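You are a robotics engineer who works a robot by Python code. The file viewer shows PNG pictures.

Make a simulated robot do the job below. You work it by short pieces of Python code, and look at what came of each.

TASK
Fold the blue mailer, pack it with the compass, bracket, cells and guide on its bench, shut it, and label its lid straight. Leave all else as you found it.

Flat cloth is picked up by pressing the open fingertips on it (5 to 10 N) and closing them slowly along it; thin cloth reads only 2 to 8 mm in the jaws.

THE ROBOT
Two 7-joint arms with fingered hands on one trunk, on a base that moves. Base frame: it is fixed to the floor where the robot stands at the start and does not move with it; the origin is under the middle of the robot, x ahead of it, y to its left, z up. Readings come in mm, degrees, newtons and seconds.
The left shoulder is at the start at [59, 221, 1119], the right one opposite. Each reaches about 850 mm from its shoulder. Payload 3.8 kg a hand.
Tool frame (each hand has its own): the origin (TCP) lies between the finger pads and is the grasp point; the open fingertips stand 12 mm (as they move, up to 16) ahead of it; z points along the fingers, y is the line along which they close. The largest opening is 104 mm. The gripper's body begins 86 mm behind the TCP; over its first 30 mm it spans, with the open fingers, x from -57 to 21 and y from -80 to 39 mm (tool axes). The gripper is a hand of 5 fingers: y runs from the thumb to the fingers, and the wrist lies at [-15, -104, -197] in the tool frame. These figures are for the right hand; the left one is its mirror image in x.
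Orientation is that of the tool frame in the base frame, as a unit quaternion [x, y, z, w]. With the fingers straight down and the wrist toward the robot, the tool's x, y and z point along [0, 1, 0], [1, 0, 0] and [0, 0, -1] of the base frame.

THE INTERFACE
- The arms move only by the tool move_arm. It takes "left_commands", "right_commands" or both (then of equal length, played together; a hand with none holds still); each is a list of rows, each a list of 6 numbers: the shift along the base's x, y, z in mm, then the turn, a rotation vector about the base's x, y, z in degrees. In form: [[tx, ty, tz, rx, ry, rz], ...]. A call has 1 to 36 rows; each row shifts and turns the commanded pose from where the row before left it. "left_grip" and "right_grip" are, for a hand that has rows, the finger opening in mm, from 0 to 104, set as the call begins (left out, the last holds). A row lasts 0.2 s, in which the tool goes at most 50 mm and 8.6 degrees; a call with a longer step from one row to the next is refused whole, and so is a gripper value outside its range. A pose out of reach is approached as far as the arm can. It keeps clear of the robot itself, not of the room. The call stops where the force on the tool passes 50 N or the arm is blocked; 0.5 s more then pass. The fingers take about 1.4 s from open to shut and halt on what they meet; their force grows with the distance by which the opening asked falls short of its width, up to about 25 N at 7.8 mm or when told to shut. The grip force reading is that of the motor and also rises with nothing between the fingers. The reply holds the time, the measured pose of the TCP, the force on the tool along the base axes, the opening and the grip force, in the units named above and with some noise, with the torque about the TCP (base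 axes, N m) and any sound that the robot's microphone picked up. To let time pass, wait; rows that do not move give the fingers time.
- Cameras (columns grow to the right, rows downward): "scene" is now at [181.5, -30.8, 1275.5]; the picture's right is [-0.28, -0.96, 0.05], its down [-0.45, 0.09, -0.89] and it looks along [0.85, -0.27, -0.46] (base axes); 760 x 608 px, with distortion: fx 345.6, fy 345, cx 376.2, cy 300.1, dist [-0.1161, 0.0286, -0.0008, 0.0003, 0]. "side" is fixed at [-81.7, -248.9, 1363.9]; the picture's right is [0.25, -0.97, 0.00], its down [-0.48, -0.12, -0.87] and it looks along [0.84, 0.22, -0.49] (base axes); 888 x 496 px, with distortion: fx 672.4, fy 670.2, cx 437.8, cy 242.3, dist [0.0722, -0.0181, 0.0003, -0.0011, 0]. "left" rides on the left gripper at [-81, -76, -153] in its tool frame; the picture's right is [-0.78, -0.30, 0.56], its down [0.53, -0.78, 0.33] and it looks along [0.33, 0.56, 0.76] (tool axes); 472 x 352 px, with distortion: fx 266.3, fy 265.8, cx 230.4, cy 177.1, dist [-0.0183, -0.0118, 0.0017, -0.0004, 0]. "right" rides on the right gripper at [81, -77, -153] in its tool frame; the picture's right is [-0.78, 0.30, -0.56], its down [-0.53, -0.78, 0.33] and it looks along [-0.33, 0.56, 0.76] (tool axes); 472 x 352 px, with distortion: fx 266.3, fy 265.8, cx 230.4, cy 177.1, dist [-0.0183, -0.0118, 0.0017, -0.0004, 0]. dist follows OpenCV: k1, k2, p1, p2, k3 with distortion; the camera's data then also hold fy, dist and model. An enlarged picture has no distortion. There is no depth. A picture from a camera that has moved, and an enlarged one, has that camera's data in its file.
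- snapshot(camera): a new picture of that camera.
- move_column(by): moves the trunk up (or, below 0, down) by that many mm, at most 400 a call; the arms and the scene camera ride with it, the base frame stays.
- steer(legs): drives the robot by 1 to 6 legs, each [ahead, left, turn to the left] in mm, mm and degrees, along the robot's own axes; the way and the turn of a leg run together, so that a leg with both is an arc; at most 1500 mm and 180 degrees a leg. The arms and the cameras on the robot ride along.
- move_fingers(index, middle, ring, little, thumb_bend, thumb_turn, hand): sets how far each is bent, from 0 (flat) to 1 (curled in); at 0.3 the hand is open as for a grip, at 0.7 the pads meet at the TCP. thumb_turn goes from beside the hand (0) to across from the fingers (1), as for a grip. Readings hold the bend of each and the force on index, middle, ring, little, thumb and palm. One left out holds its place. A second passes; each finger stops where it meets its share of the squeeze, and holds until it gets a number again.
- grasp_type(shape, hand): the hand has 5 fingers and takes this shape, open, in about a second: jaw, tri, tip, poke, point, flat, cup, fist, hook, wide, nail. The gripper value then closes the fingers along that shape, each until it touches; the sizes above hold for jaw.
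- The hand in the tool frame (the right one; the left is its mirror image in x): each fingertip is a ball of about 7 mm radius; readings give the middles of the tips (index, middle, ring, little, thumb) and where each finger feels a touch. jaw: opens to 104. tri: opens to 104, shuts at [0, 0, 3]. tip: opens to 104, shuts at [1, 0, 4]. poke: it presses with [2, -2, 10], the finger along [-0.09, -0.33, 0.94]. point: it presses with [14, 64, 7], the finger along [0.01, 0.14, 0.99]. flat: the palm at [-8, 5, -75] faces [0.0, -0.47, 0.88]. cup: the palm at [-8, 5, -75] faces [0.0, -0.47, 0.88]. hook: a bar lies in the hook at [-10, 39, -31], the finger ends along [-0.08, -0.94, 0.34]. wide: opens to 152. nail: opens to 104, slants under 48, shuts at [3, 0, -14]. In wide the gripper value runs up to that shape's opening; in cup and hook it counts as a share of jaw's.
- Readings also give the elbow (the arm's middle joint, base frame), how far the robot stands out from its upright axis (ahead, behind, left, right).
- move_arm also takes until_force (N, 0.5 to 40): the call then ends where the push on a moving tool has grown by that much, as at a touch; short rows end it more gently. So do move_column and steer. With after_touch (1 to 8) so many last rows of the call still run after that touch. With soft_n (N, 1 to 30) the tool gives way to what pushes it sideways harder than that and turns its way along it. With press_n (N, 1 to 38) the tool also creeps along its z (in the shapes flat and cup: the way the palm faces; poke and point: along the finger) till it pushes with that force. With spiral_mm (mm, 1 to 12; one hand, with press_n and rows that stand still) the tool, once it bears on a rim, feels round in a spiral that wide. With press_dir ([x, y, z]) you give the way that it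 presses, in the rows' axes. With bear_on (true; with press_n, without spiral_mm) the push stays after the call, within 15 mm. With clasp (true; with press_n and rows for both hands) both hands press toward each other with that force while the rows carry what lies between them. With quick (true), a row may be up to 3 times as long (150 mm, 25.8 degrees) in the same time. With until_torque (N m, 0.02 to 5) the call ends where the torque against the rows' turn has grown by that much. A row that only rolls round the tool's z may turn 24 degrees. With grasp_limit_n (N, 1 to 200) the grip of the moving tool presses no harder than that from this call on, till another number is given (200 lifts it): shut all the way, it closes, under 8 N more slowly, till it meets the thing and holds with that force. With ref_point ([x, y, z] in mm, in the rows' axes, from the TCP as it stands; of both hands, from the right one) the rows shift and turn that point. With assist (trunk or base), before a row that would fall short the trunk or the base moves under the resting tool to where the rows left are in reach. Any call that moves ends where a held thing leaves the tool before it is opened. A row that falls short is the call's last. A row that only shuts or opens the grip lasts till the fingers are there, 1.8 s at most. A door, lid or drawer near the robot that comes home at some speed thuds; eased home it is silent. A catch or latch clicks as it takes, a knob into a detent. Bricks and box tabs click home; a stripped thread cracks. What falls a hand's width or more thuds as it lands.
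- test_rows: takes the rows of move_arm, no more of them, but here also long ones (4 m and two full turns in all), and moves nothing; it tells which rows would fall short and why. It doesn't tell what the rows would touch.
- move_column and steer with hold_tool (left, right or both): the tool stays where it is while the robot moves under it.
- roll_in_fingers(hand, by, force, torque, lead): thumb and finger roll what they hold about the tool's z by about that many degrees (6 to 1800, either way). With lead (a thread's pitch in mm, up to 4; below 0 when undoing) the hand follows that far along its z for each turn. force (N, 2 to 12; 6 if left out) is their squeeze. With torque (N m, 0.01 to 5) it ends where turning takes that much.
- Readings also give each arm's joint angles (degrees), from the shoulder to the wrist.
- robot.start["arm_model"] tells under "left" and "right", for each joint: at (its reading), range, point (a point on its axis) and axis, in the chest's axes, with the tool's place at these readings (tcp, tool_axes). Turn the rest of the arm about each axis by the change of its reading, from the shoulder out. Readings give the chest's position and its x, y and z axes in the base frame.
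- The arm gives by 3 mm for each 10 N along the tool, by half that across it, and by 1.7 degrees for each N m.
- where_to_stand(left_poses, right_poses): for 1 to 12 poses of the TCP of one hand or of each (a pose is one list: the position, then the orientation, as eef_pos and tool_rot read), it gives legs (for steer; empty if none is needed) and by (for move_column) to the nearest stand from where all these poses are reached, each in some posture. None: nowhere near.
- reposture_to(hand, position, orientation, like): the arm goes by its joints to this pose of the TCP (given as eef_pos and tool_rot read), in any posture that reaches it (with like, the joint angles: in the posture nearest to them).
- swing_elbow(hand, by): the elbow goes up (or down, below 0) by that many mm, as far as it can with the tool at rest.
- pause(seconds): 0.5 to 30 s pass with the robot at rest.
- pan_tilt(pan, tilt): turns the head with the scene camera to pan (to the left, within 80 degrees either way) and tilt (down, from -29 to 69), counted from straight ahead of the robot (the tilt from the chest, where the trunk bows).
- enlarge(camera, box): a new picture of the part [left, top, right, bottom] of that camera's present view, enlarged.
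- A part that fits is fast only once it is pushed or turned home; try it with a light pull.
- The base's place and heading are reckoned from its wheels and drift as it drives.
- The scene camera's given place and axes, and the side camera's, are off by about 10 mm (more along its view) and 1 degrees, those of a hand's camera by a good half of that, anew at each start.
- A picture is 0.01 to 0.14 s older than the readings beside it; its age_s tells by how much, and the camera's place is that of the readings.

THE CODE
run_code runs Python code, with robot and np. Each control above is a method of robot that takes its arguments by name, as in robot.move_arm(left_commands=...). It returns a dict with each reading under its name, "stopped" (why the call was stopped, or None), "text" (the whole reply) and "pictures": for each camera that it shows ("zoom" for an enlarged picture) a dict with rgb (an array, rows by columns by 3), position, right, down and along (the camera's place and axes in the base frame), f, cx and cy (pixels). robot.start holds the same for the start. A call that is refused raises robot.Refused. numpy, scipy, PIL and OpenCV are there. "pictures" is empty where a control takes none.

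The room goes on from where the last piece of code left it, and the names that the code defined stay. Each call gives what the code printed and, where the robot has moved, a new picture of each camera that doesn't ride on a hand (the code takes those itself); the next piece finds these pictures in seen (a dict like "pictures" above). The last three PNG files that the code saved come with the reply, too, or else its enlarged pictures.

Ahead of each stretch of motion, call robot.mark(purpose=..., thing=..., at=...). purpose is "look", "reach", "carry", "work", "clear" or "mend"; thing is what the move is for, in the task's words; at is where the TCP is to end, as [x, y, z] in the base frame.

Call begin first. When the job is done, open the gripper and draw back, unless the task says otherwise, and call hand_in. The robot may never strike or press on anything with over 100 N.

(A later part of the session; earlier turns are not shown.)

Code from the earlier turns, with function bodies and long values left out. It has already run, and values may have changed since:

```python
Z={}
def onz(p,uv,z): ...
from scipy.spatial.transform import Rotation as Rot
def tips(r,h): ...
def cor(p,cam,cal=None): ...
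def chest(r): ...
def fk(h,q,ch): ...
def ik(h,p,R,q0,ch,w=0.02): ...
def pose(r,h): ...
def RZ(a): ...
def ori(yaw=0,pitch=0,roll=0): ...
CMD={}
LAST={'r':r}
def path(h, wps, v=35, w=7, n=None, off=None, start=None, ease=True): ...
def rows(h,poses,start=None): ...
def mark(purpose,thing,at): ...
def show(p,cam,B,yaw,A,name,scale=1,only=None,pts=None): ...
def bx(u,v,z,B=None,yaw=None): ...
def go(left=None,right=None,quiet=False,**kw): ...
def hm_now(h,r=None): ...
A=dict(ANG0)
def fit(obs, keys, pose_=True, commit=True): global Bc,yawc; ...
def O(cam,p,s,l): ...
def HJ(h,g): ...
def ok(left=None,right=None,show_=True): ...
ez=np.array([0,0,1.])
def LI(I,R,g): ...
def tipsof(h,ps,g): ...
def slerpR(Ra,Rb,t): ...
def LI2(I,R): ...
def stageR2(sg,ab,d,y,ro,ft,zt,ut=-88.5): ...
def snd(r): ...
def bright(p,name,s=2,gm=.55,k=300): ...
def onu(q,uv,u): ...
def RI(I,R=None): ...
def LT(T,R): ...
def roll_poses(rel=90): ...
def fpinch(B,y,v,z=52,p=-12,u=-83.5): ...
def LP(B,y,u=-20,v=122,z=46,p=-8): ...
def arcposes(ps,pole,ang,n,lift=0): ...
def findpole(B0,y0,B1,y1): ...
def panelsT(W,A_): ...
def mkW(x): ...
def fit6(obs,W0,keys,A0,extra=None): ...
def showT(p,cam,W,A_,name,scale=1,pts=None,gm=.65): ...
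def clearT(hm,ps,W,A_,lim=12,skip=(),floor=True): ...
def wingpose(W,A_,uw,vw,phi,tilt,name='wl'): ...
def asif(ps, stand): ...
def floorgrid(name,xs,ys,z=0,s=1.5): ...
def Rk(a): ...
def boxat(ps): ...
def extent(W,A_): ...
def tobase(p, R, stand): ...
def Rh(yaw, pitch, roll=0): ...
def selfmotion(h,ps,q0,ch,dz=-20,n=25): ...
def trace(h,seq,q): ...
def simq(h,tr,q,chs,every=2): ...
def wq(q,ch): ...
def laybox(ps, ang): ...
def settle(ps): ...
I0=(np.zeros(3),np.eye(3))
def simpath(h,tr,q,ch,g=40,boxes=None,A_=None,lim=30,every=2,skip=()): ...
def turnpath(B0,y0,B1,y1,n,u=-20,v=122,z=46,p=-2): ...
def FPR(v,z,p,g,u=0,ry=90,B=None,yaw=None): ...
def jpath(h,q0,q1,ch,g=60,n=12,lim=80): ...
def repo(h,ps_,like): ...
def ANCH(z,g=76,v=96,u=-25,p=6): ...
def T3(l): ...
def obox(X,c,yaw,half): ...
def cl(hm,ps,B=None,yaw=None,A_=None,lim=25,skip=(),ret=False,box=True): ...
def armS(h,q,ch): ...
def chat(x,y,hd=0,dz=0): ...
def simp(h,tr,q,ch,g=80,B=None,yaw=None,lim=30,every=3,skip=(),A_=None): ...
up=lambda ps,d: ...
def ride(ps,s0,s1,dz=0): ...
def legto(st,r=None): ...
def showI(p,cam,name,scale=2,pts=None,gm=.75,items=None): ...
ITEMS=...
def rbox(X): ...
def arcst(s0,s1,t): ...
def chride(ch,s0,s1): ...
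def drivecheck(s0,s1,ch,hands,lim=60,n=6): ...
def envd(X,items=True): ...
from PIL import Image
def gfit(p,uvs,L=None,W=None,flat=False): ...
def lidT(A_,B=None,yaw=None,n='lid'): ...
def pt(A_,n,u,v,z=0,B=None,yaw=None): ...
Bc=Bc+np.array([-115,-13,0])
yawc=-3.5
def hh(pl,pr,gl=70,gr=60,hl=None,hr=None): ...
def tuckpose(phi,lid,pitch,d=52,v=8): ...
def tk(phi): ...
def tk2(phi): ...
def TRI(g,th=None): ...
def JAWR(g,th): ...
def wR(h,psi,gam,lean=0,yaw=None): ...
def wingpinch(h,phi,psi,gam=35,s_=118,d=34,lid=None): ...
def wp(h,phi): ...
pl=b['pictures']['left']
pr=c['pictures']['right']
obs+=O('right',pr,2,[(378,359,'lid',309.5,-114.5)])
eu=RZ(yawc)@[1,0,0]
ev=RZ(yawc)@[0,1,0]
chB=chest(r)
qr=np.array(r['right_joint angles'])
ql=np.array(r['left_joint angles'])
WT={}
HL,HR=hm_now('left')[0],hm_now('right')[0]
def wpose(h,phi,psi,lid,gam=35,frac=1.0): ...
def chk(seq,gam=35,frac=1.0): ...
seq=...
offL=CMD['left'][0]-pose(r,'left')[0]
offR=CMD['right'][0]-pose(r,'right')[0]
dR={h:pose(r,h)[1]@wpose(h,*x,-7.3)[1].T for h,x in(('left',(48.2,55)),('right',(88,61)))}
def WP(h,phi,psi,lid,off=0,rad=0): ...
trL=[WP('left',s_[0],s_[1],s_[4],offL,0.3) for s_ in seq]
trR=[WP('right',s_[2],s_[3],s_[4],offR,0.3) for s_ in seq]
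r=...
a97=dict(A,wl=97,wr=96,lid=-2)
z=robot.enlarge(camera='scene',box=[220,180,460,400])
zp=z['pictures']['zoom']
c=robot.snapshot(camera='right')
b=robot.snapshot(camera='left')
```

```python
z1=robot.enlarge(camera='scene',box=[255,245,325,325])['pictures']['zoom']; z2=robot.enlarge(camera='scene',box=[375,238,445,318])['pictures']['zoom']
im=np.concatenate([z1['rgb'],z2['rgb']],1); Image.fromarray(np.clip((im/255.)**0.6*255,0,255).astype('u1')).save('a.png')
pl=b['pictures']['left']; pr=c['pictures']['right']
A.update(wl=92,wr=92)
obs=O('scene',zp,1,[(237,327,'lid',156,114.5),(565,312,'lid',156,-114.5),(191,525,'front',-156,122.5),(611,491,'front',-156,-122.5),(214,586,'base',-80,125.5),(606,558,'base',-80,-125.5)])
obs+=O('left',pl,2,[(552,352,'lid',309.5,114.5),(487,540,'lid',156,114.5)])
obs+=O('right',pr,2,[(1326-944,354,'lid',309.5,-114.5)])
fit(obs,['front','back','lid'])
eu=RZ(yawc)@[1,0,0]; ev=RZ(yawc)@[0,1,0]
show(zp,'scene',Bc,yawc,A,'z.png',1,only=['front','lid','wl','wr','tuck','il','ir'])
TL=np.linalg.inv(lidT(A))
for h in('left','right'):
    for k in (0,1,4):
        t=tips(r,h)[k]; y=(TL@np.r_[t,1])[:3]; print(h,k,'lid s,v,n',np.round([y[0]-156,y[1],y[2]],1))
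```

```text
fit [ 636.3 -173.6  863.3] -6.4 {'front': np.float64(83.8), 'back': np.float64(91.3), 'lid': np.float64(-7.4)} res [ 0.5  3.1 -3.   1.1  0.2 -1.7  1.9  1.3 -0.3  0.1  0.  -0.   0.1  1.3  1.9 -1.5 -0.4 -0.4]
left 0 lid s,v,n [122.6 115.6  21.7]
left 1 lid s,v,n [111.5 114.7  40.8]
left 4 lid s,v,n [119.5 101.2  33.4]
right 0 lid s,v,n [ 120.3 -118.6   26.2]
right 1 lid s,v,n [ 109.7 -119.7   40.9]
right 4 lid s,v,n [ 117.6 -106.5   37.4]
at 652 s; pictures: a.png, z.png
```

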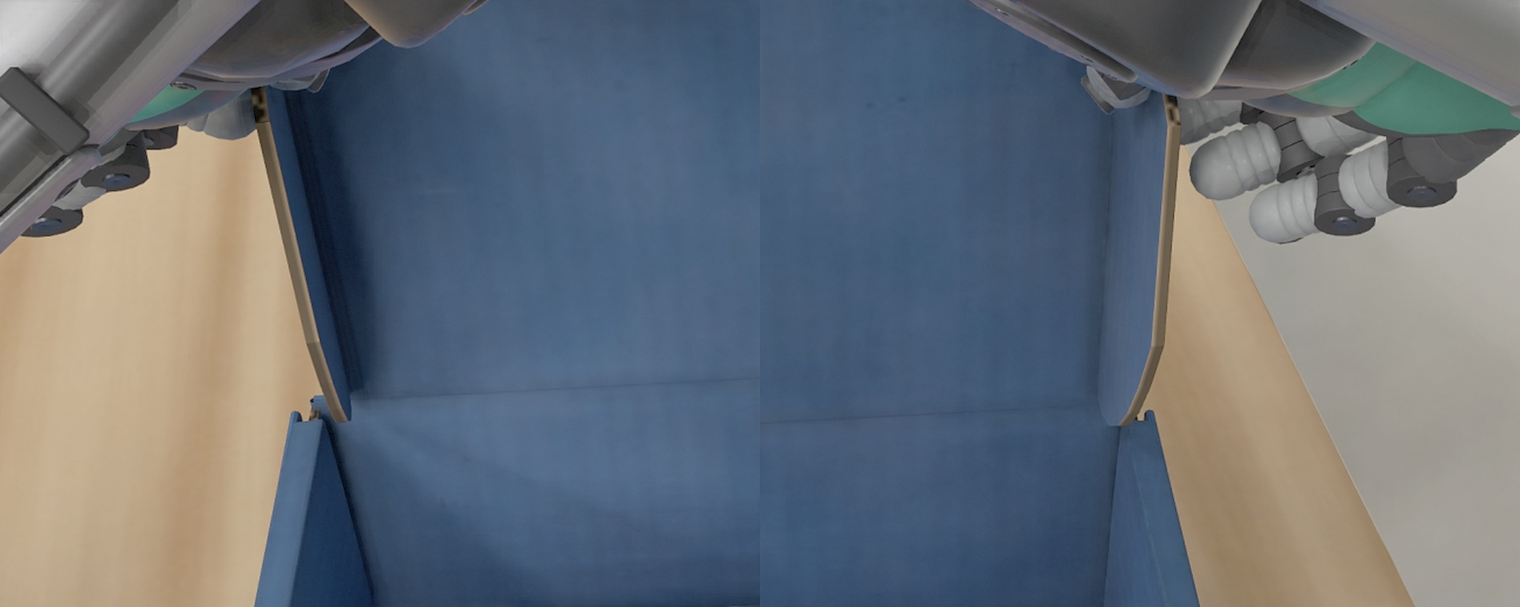

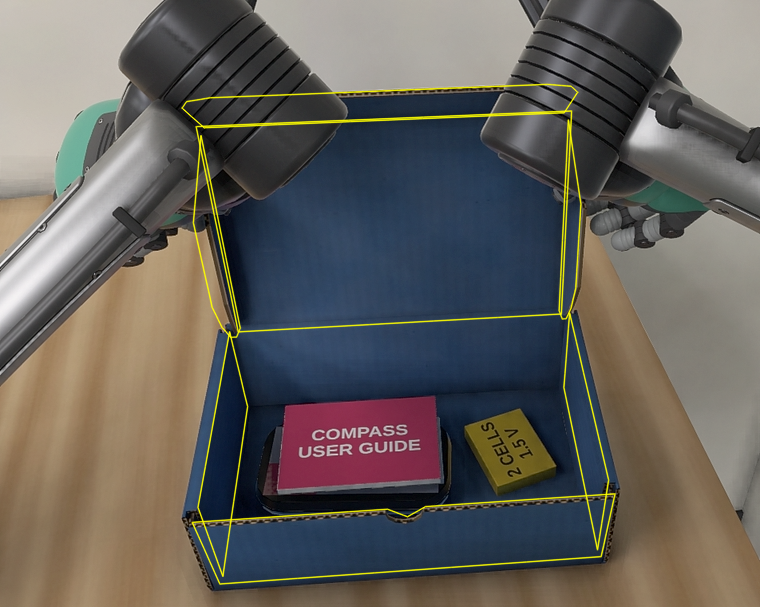

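```python
obs2=obs+O('scene',z1,1,[(262,122,'wl',280,182),(313,343,'wl',222,182)])+O('scene',z2,1,[(1175-760,122,'wr',280,-182),(1158-760,345,'wr',222,-182)])
fit(obs2,['front','back','lid','wl','wr'])
eu=RZ(yawc)@[1,0,0]; ev=RZ(yawc)@[0,1,0]
for zz,uvs in ((z1,[(322,420),(291,412),(290,600),(257,600)]),(z2,[(1122-760,427),(1153-760,412),(1160-760,600),(1197-760,600)])):
    print([np.round(RZ(-yawc)@(onz(cor(zz,'scene'),u,Bc[2]+79)-Bc),1) for u in uvs])
r=LAST['r']; chB=chest(r); qr=np.array(r['right_joint angles']); ql=np.array(r['left_joint angles'])
HL,HR=hm_now('left')[0],hm_now('right')[0]
hinge=pt(A,'lid',156,0,-1.5); print(hinge)
def tilt(ps,th,dv=0,rad=0,back=0):
    M=Rot.from_rotvec(-np.radians(th)*ev).as_matrix(); d=ps[0]-hinge; dp=d-(d@ev)*ev; d=d-rad*dp/np.linalg.norm(dp)
    M2=Rot.from_rotvec(-np.radians(th-back)*ev).as_matrix()
    return (hinge+M@d+dv*ev,M2@ps[1])
PL0,PR0=pose(r,'left'),pose(r,'right'); CL0,CR0=CMD['left'],CMD['right']; print(CL0[0]-PL0[0],CR0[0]-PR0[0])
q1,q2=ql.copy(),qr.copy()
for th in (0,15,30,40,48,55):
    a=dict(A,lid=A['lid']+th); L_=tilt(PL0,th); R_=tilt(PR0,th,3)
    q1,e1,_=ik('left',*L_,q1,chB); q2,e2,_=ik('right',*R_,q2,chB)
    print(th,np.round(q1),round(e1),np.round(q2),round(e2),'\n    ',cl(HL,L_,A_=a,lim=22,skip=('wl','lid')),'|',cl(HR,R_,A_=a,lim=22,skip=('wr','lid')),'|',cl(armS('left',q1,chB),I0,A_=a,lim=70),'|',cl(armS('right',q2,chB),I0,A_=a,lim=70),hh(L_,R_,hl=HL,hr=HR))
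ths=np.arange(4,56,4.)
ok(left=[tilt(CL0,t) for t in ths],right=[tilt(CR0,t,3) for t in ths])
```

```text
fit [ 636.4 -173.6  863.3] -6.4 {'front': np.float64(83.8), 'back': np.float64(90.9), 'lid': np.float64(-6.4), 'wl': np.float64(99.0), 'wr': np.float64(90.1)} res [ 0.5  2.8 -3.1  0.8  0.3 -1.6  2.   1.3 -0.2  0.1  0.1 -0.1 -0.8  1.8  2.3 -1.8  0.3  0.1  0.  -1.9 -0.2  0.9 -0.2 -1.6  0.2  0.9]
[array([ 71.7, 119.2,  79. ]), array([ 75.3, 127.3,  79. ]), array([  9.8, 119.2,  79. ]), array([ 10.5, 126.8,  79. ])]
[array([  69.2, -117. ,   79. ]), array([  74.2, -125.7,   79. ]), array([   7.9, -116.6,   79. ]), array([   7.1, -125.2,   79. ])]
[ 713.7 -182.2  938.8]
[-0.1 -1.6  0.1] [ 0.4  1.3 -1.4]
0 [  56.   11.  -51.   92.   -2. -105.  118.] 0 [  57.   34.  -54.  107.   13. -103.  124.] 0 
     tuck:thumb21 |  |  |  (27, np.str_('wrist'), np.str_('wrist'))
15 [  47.   19.  -57.  105.  -14. -100.  130.] 0 [ 49.  40. -60. 119.  -4. -99. 136.] 0 
     tuck:thumb21 |  |  |  (27, np.str_('wrist'), np.str_('wrist'))
30 [ 40.  24. -65. 110. -31. -94. 145.] 0 [ 43.  43. -69. 122. -26. -97. 149.] 0 
     tuck:thumb21 |  |  |  (27, np.str_('wrist'), np.str_('wrist'))
40 [ 37.  27. -70. 109. -43. -92. 157.] 0 [ 40.  43. -76. 118. -41. -96. 159.] 0 
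     tuck:thumb21 |  |  |  (27, np.str_('wrist'), np.str_('wrist'))
48 [ 35.  27. -74. 104. -53. -91. 166.] 0 [ 38.  42. -80. 113. -51. -97. 166.] 0 
     tuck:thumb21 | sr:littleD19 ir:littleD21 |  |  (27, np.str_('wrist'), np.str_('wrist'))
55 [ 15.  17. -54.  98. -78. -75. 169.] 0 [ 23.  37. -67. 107. -69. -90. 169.] 0 
     front:littleM4 tuck:thumb21 sl:littleM5 il:littleM9 | sr:littleD5 ir:littleD9 | table:wrist51 | table:wrist54 (27, np.str_('wrist'), np.str_('wrist'))
13 rows: every row is in reach
at 652 s; pictures: scene, side
```

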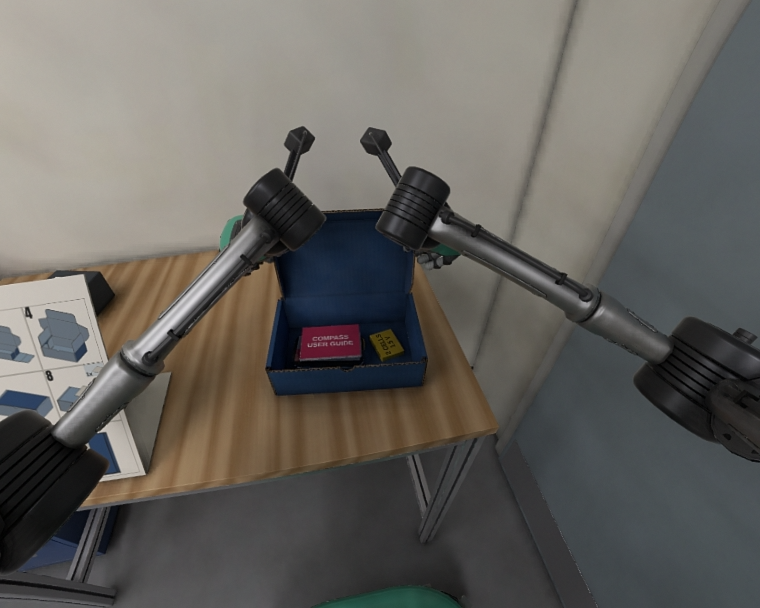

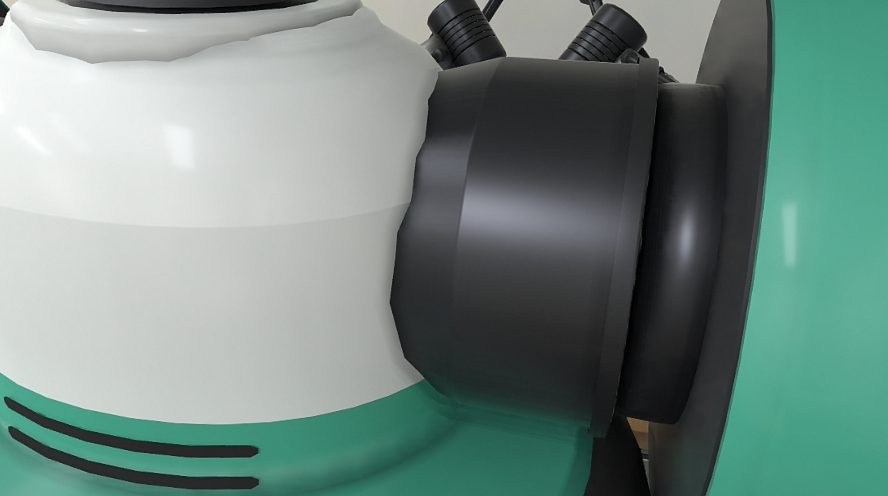

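```python
ths=[1.5,4,8,12,16,20,23,24]
trL=[tilt(CL0,t,0,min(1.0,t/6)) for t in ths]
trR=[tilt((CR0[0],RZ(-min(2.5,t/3))@CR0[1]),t,min(3.5,t/2),min(0.2,t/6)) for t in ths]
mark('work','blue mailer',trR[-1][0])
if ok(left=trL,right=trR):
    r=go(left=trL+[trL[-1]]*2,right=trR+[trR[-1]]*2,grasp_limit_n=15)
a_=dict(A,lid=A['lid']+24,wr=95)
z=robot.enlarge(camera='scene',box=[230,220,460,420]); zp=z['pictures']['zoom']; show(zp,'scene',Bc,yawc,a_,'z.png',1,only=['front','lid','wl','wr','tuck'])
c=robot.snapshot(camera='right'); b=robot.snapshot(camera='left')
im=np.concatenate([b['pictures']['left']['rgb'],c['pictures']['right']['rgb']],1); Image.fromarray(np.clip((im/255.)**0.7*255,0,255).astype('u1')).resize((1888,704)).save('b.png')
```

```text
8 rows: every row is in reach
t 654.4 stopped: None
  left [651.8, -65.7, 1041.4] F [-0.1, 10.8, 3.4] M [-0.08, -0.01, 0.31] gap 0.0 gf 14.8 ff [20.0, 4.0, 0.0, 0.0, 13.7, 0.0] elb [ 313.  182. 1045.]
  right [627.2, -282.7, 1040.9] F [-1.6, -10.5, 2.0] M [0.08, 0.05, -0.23] gap 0.1 gf 15.0 ff [20.3, 3.0, 0.1, 0.0, 14.0, 0.1] elb [ 288. -512. 1084.]
  extra {'left_mean force': [0.92, 10.28, 3.27], 'left_touch': [[-8.7, 5.8, 6.2], [4.9, 1.0, 11.0], None, None, [0.7, -4.5, 0.8]], 'right_mean force': [-1.61, -9.44, 2.57], 'right_touch': [[6.6, 7.3, 5.0], [-6.9, 1.9, 9.6], None, None, [-1.3, -3.2, 0.1]], "left joints allow a turn about the tool's z of": [360.0, -90.0], "right joints allow a turn about the tool's z of": [70.0, -360.0]}
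at 654 s; pictures: scene, side, z.png, b.png
```

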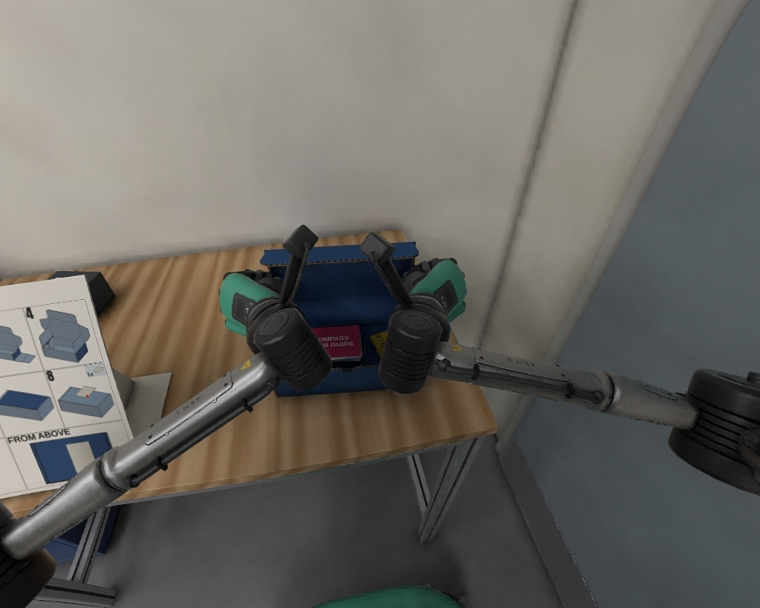

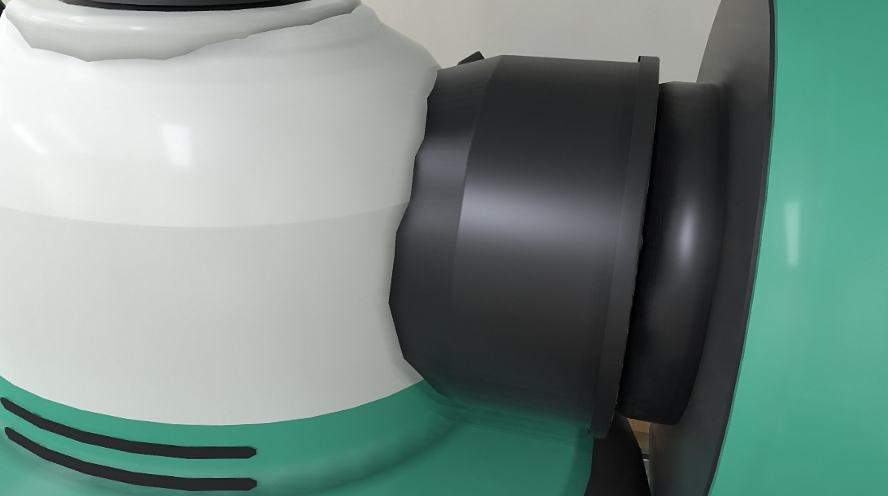

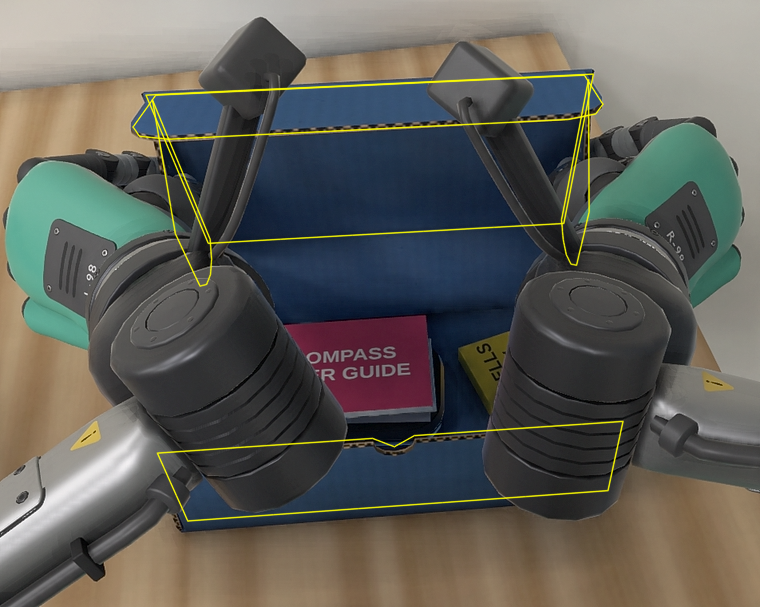

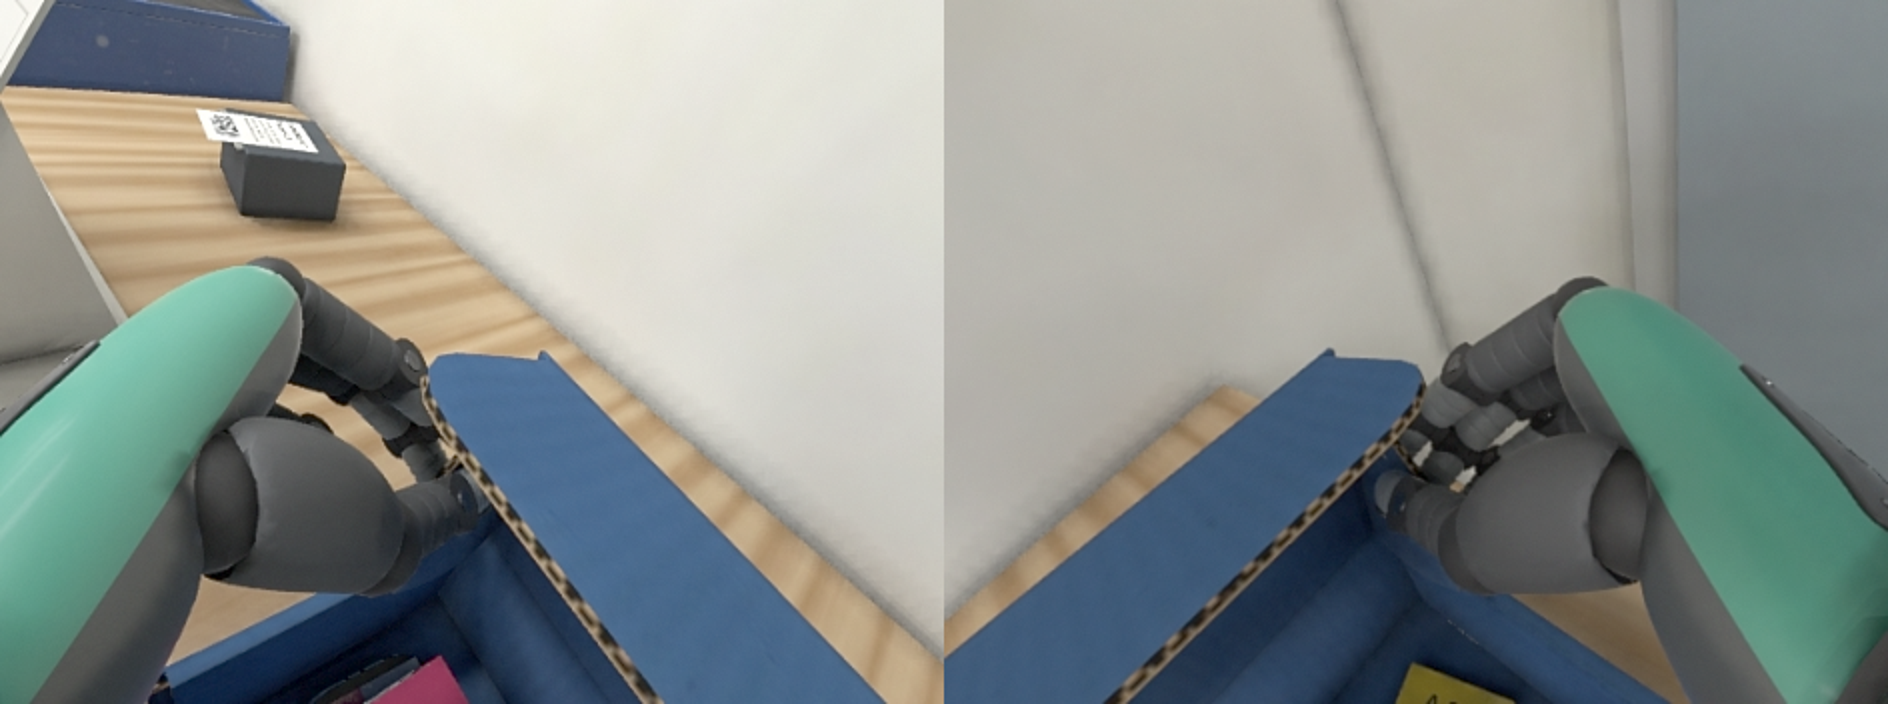

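```python
pl=b['pictures']['left']; pr=c['pictures']['right']
A['lid']+=24
obs=O('scene',zp,1,[(143,94,'lid',309.5,114.5),(592,71,'lid',309.5,-114.5),(183,528,'base',-80,125.5),(395,453,'front',-146,0)])
obs+=O('left',pl,2,[(541,354,'lid',309.5,114.5),(440,597,'base',77,117)])
obs+=O('right',pr,2,[(1331-944,352,'lid',309.5,-114.5),(1424-944,597,'base',77,-117)])
fit(obs,['back','lid'])
eu=RZ(yawc)@[1,0,0]; ev=RZ(yawc)@[0,1,0]
TL=np.linalg.inv(lidT(A))
for h in('left','right'):
    for k in (0,1,4):
        t=tips(r,h)[k]; y=(TL@np.r_[t,1])[:3]; print(h,k,'lid s,v,n',np.round([y[0]-156,y[1],y[2]],1))
z1=robot.enlarge(camera='left',box=[130,230,290,350])['pictures']['zoom']; z2=robot.enlarge(camera='right',box=[180,230,340,350])['pictures']['zoom']
im=np.concatenate([z1['rgb'],z2['rgb']],1); Image.fromarray(np.clip((im/255.)**0.5*300,0,255).astype('u1')).resize((1888,702)).save('a.png')
```

```text
fit [ 631.9 -173.2  863.3] -6.4 {'back': np.float64(86.2), 'lid': np.float64(23.0)} res [ 1.4  0.7  0.5  1.9 -1.5  0.9 -0.4 -0.   0.6 -0.4 -0.7 -1.1 -0.5 -2.1 -0.6 -1.1]
left 0 lid s,v,n [123.3 115.   25.3]
left 1 lid s,v,n [113.3 114.9  40.2]
left 4 lid s,v,n [120.2 100.6  35.3]
right 0 lid s,v,n [ 122.5 -114.8   26. ]
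right 1 lid s,v,n [ 111.8 -115.1   40.5]
right 4 lid s,v,n [ 120.9 -101.4   36.7]
at 654 s; pictures: a.png
```

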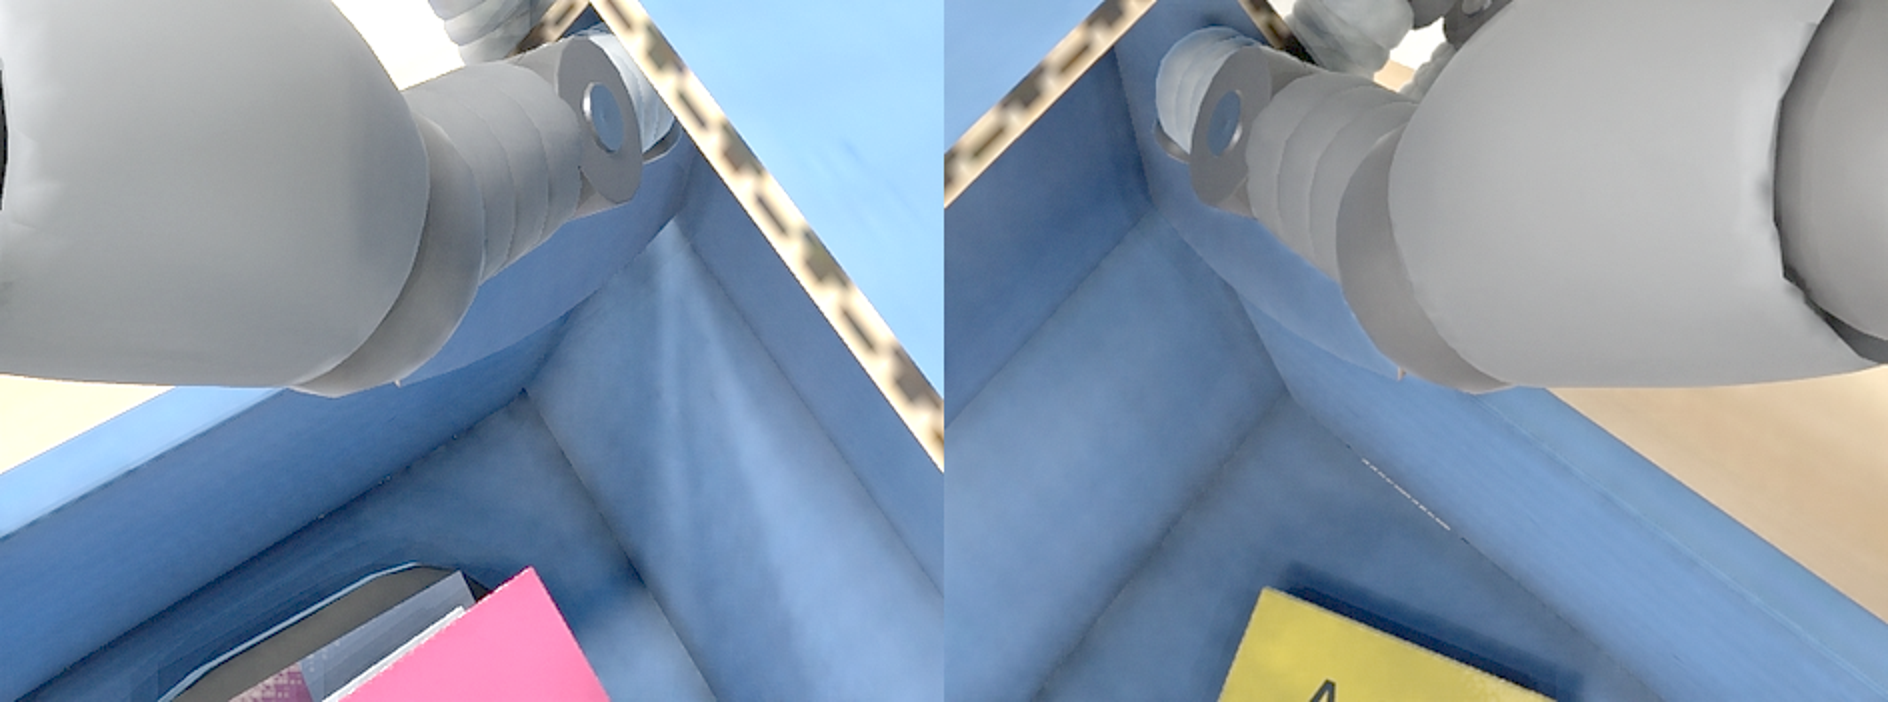

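```python
CL1,CR1=CMD['left'],CMD['right']; hinge=(hinge+pt(A,'lid',156,0,-1.5))/2
ths=[2,6,10,14,18,22,26,29,30]
trL=[tilt(CL1,t,0.5*t/30,-0.3*t/30,back=7*t/30) for t in ths]; trR=[tilt(CR1,t,-0.5*t/30,-0.3*t/30,back=6*t/30) for t in ths]
a_=dict(A,lid=A['lid']+30,wr=100,wl=100)
print(cl(HL,trL[-1],A_=a_,lim=25,skip=('wl','lid')),'|',cl(HR,trR[-1],A_=a_,lim=25,skip=('wr','lid')))
mark('work','blue mailer',trR[-1][0])
if ok(left=trL,right=trR):
    r=go(left=trL+[trL[-1]]*2,right=trR+[trR[-1]]*2); print(r['left_joint angles'],r['right_joint angles'])
z=robot.enlarge(camera='scene',box=[220,240,470,440]); zp=z['pictures']['zoom']; show(zp,'scene',Bc,yawc,a_,'z.png',1,only=['front','lid','tuck'])
c=robot.snapshot(camera='right'); b=robot.snapshot(camera='left')
im=np.concatenate([b['pictures']['left']['rgb'],c['pictures']['right']['rgb']],1); Image.fromarray(np.clip((im/255.)**0.6*255,0,255).astype('u1')).resize((1888,704)).save('b.png')
```

```text
front:littleM12 tuck:thumb11 sl:littleM13 il:littleM15 | tuck:thumb16 sr:littleD5 ir:littleD8
9 rows: every row is in reach
right off by [-1.4  2.3  1.3]
t 656.8 stopped: None
  left [610.8, -59.3, 990.6] F [-1.3, 12.8, 2.7] M [-0.33, 0.01, 0.23] gap 0.0 gf 15.2 ff [25.7, 0.8, 0.0, 0.0, 14.1, 0.0] elb [ 271.  203. 1018.]
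  right [587.2, -277.2, 990.4] F [-2.0, -10.5, 0.5] M [0.25, -0.08, -0.28] gap 0.1 gf 14.8 ff [22.6, 1.3, 0.1, 0.0, 13.4, 0.0] elb [ 231. -504. 1028.]
  extra {'left_mean force': [-0.94, 11.58, 3.58], 'left_touch': [[-13.1, 6.2, 7.1], [6.2, -0.8, 6.1], None, None, [-1.1, -3.3, 0.6]], 'right_mean force': [-1.45, -10.72, 0.51], 'right_touch': [[6.9, 7.9, 5.5], [-8.0, 0.5, 7.9], None, None, [-0.8, -3.6, 0.6]], "left joints allow a turn about the tool's z of": [170.0, -90.0], "right joints allow a turn about the tool's z of": [100.0, -170.0]}
[33.2, 27.0, -73.6, 104.5, -54.5, -90.7, 166.4] [27.9, 37.9, -70.7, 111.2, -58.3, -94.1, 164.9]
at 657 s; pictures: scene, side, z.png, b.png
```

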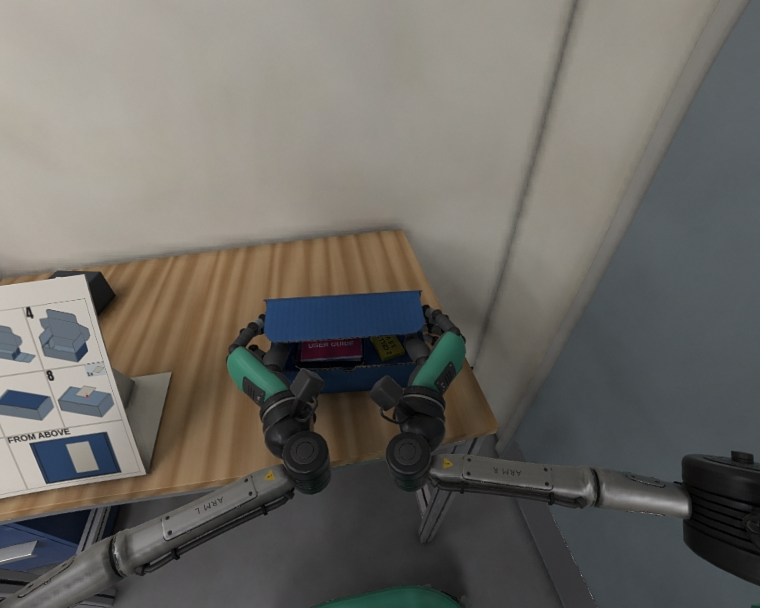

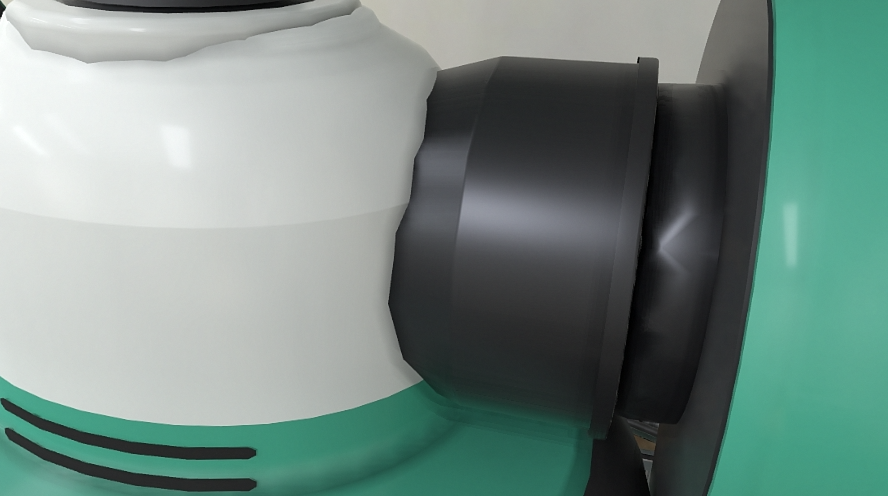

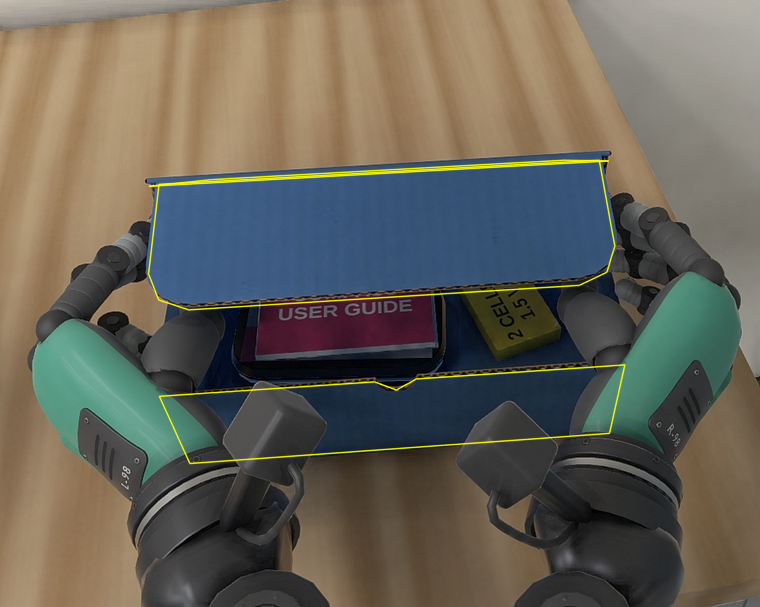

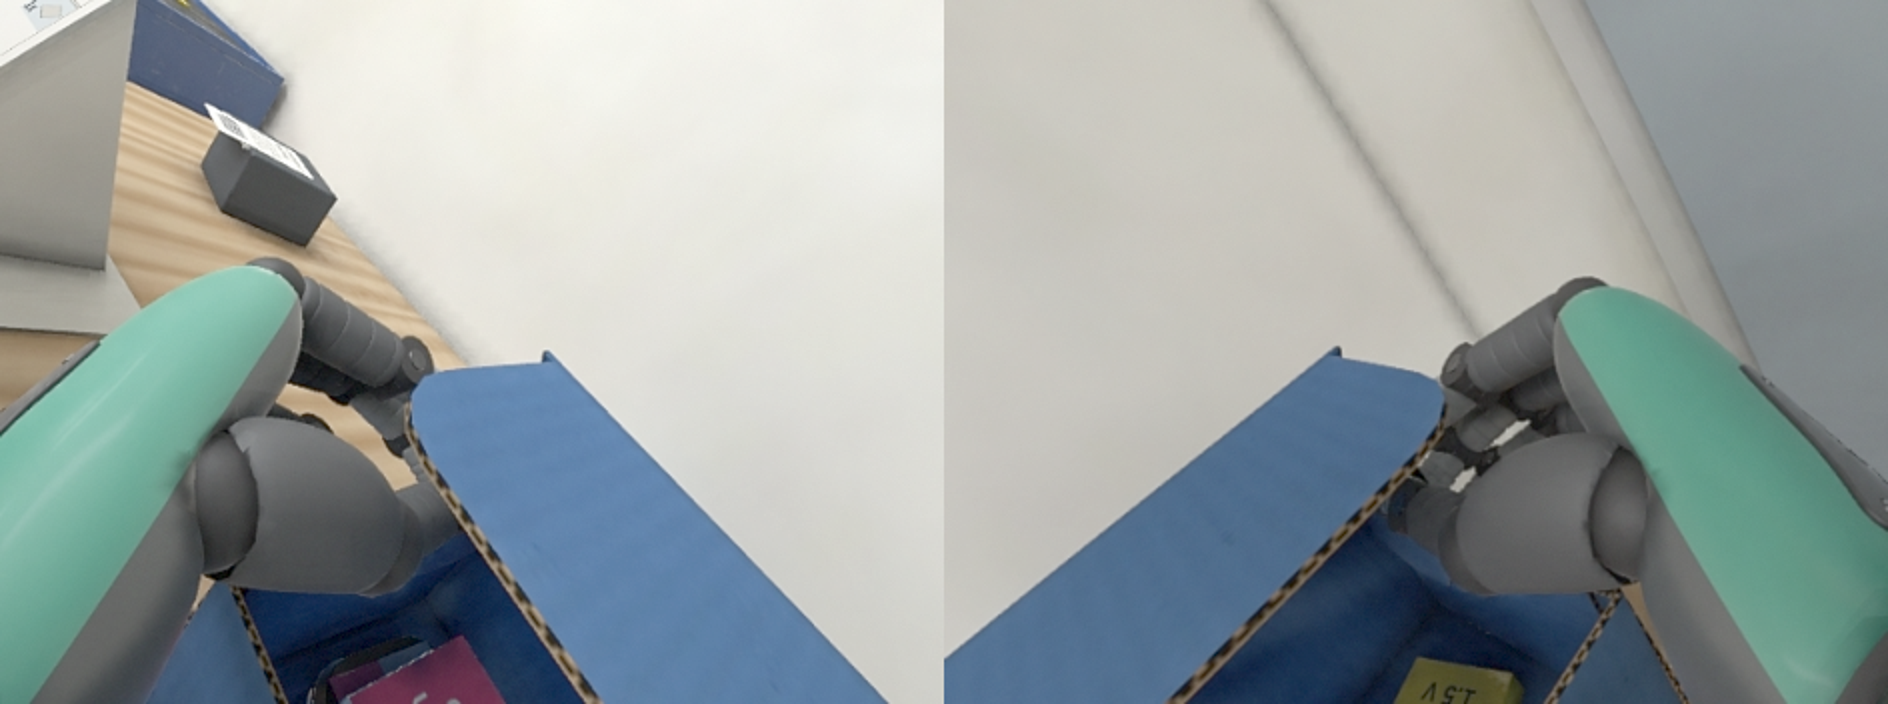

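```python
pl=b['pictures']['left']; pr=c['pictures']['right']
A.update(lid=A['lid']+29,wl=100,wr=100)
obs=O('scene',zp,1,[(146,181,'lid',309.5,114.5),(610,154,'lid',309.5,-114.5),(395,387,'front',-146,0),(192,307,'tuck',380,90),(578,283,'tuck',380,-90)])
obs+=O('left',pl,2,[(546,352,'lid',309.5,114.5),(432,597,'base',77,117),(236,590,'front',-156,122.5)])
obs+=O('right',pr,2,[(1338-944,348,'lid',309.5,-114.5),(1437-944,612,'base',77,-117),(1615-944,598,'front',-156,-122.5)])
fit(obs,['front','back','lid','tuck'])
eu=RZ(yawc)@[1,0,0]; ev=RZ(yawc)@[0,1,0]
ITEMS['stack']=(tuple(Bc+0*eu+27*ev+22*ez),yawc,(38,64,22))
r=LAST['r']; chB=chest(r); qr=np.array(r['right_joint angles']); ql=np.array(r['left_joint angles'])
def corner(phi,lid,sf=118,d=48,v=8,gap=0):
    a=dict(A,tuck=phi,lid=lid,wl=90,wr=90)
    F=pt(a,'lid',156+sf,v,-10-gap); T=pt(a,'tuck',309.5+d,v,-10-gap)
    y=F-T; g=np.linalg.norm(y)-14; pit=-np.degrees(np.arctan2(y[2],y@eu)); R=ori(yawc,pit)
    return ((F+T)/2-3.5*R[:,2],R),g,pit,a
for ph,ld in [(A['tuck'],A['lid']),(75,A['lid']+3),(100,A['lid']+10),(100,A['lid']+22)]:
    ps,g,pit,a=corner(ph,ld); print(round(ph),round(ld),np.round(ps[0]),round(g),round(pit),cl(HJ('right',g),ps,A_=a,lim=25), 'tip',np.round(RZ(-yawc)@(pt(a,'tuck',380,0,-3)-Bc)),'wall',np.round(RZ(-yawc)@(pt(a,'front',-156,30,0)-Bc)))
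z1=robot.enlarge(camera='left',box=[90,230,290,352])['pictures']['zoom']; z2=robot.enlarge(camera='right',box=[180,230,380,352])['pictures']['zoom']
im=np.concatenate([z1['rgb'],z2['rgb']],1); Image.fromarray(np.clip((im/255.)**0.5*300,0,255).astype('u1')).resize((1888,702)).save('a.png')
```

```text
fit [ 636.4 -174.1  863.3] -6.1 {'front': np.float64(82.2), 'back': np.float64(90.4), 'lid': np.float64(47.4), 'tuck': np.float64(59.7)} res [ 1.2 -0.1 -0.5 -0.   1.2 -0.8 -0.2  0.6  0.7 -0.3 -0.2 -0.1 -1.5 -1.  -1.9 -7.  -0.4 -0.2  0.5 -5.3  0.7 -2.5]
60 47 [ 594. -162. 1033.] 67 8 lid:middleD-3 tuck:thumbD-2 tip [-103.   -0.  159.] wall [-88.  30.  75.]
75 50 [ 591. -161. 1021.] 63 -4 lid:middleD-3 tuck:thumbD-2 tip [-99.  -0. 132.] wall [-88.  30.  75.]
100 57 [ 589. -161.  997.] 53 -26 lid:middleD-2 tuck:thumbD-2 tip [-80.  -0.  92.] wall [-88.  30.  75.]
100 69 [ 579. -160.  969.] 53 -38 front:thumbD-1 lid:middleD-2 tuck:thumbD-2 tip [-80.   0.  59.] wall [-88.  30.  75.]
at 657 s; pictures: a.png
```

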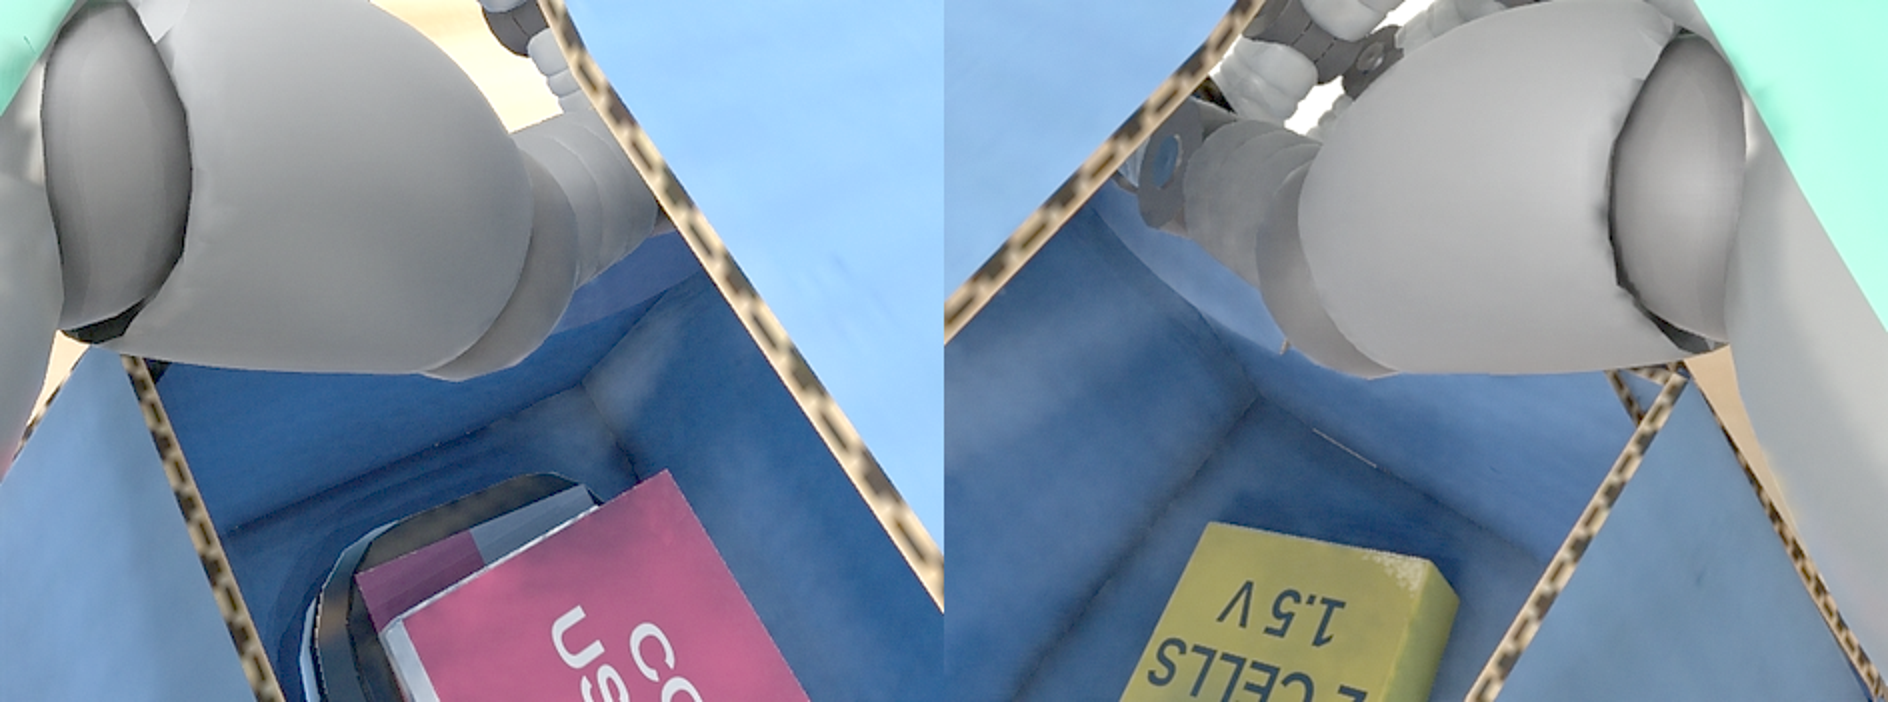

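```python
A90=dict(A,wl=90,wr=90)
cR=CMD['right']; cL=CMD['left']; zt=cR[1][:,2]
R1=(cR[0]-7*ev,cR[1]); L1=(cL[0]+7*ev,cL[1])
cg,g_,pit,_=corner(A['tuck'],A['lid'],gap=7); print(cg[0],g_,pit)
wps=[(R1[0]-28*zt-4*ev+3*ez,cR[1]),(R1[0]-52*zt-34*ev+12*ez,slerpR(cR[1],cg[1],0.08)),(bx(-88,-178,190),slerpR(cR[1],cg[1],0.4)),(bx(-62,-105,232),slerpR(cR[1],cg[1],0.75)),(bx(-42,-10,212),cg[1]),cg]
trR=path('right',wps,v=24,w=7,start=R1); print(len(trR))
q=qr.copy()
for i,ps in enumerate(trR):
    g=30 if i<7 else min(80,30+15*(i-6)); hm=HJ('right',g); q,e,_=ik('right',*ps,q,chB)
    print(i,np.round(ps[0]),np.round(q),round(e),cl(hm,ps,A_=A90,lim=20),'|',cl(armS('right',q,chB),I0,A_=A90,lim=45),hh(L1,ps,hl=HL,hr=hm))
ok(right=[R1]+trR)
```

```text
[ 595.7 -161.7 1039.2] 74.07461992056894 8.229312876792797
21
0 [ 577. -284.  992.] [ 27.  40. -71. 114. -59. -94. 165.] 0 tuck:thumb17 wr:indexD9 |  (35, np.str_('wrist'), np.str_('wrist'))
1 [ 559. -291.  997.] [ 25.  43. -72. 117. -60. -96. 165.] 0 tuck:thumb19 wr:thumbD9 |  (47, np.str_('wrist'), np.str_('wrist'))
2 [ 543. -306. 1003.] [ 24.  48. -72. 123. -58. -96. 164.] 0 tuck:thumb19 wr:thumbD20 |  (72, np.str_('wrist'), np.str_('wrist'))
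3 [ 533. -324. 1010.] [ 24.  56. -71. 130. -54. -93. 161.] 0  |  (100, np.str_('cam'), np.str_('cam'))
4 [ 532. -331. 1020.] [ 25.  62. -69. 135. -47. -89. 157.] 0  |  (113, np.str_('cam'), np.str_('cam'))
5 [ 531. -336. 1029.] [ 27.  68. -68. 140. -39. -85. 152.] 0  |  (125, np.str_('cam'), np.str_('cam'))
6 [ 530. -339. 1038.] [ 41.  72. -79. 141. -32. -83. 151.] 8  |  (136, np.str_('cam'), np.str_('cam'))
7 [ 530. -341. 1046.] [  71.   75. -104.  141.  -23.  -80.  151.] 20  |  (145, np.str_('cam'), np.str_('cam'))
8 [ 530. -342. 1055.] [ 102.   75. -129.  141.  -10.  -72.  148.] 31  |  (154, np.str_('cam'), np.str_('cam'))
9 [ 533. -336. 1065.] [ 126.   73. -141.  141.   13.  -64.  137.] 29  |  (158, np.str_('cam'), np.str_('cam'))
10 [ 539. -325. 1075.] [ 136.   68. -144.  141.   26.  -63.  130.] 17  |  (159, np.str_('cam'), np.str_('cam'))
11 [ 547. -309. 1085.] [ 140.   64. -143.  141.   34.  -63.  126.] 4  |  (152, np.str_('cam'), np.str_('thumb'))
12 [ 555. -291. 1092.] [ 141.   58. -140.  138.   45.  -61.  121.] 0  |  (141, np.str_('cam'), np.str_('thumb'))
13 [ 563. -273. 1095.] [ 140.   51. -136.  132.   56.  -59.  113.] 0  |  (131, np.str_('cam'), np.str_('thumb'))
14 [ 571. -254. 1094.] [ 139.   45. -133.  126.   65.  -57.  105.] 0  |  (121, np.str_('cam'), np.str_('thumb'))
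15 [ 578. -233. 1091.] [ 136.   39. -130.  119.   75.  -57.   97.] 0  |  (111, np.str_('cam'), np.str_('thumb'))
16 [ 585. -212. 1087.] [ 133.   33. -127.  112.   82.  -59.   89.] 0  |  (102, np.str_('cam'), np.str_('thumb'))
17 [ 591. -190. 1081.] [ 130.   27. -125.  105.   87.  -60.   83.] 0  |  (95, np.str_('cam'), np.str_('thumb'))
18 [ 595. -173. 1067.] [ 127.   24. -125.  102.   88.  -60.   83.] 0  |  (87, np.str_('cam'), np.str_('thumb'))
19 [ 596. -165. 1049.] [ 125.   22. -125.  102.   86.  -59.   85.] 0 lid:middleD14 tuck:thumbD16 |  (82, np.str_('thumb'), np.str_('thumbD'))
20 [ 596. -162. 1039.] [ 124.   21. -126.  101.   85.  -58.   86.] 0 lid:middleD6 tuck:thumbD7 |  (74, np.str_('thumb'), np.str_('thumbD'))
22 rows: right hand would fall short: row 9, 10, 11, 12, 13 (row 9: joint 4 at its end (1 is at the shoulder); short by 7.0 mm and 5.0 degrees; another posture of the arm reaches the last pose; with assist the robot looks for a place from which the rows are in reach)
at 657 s; pictures: scene, side
```

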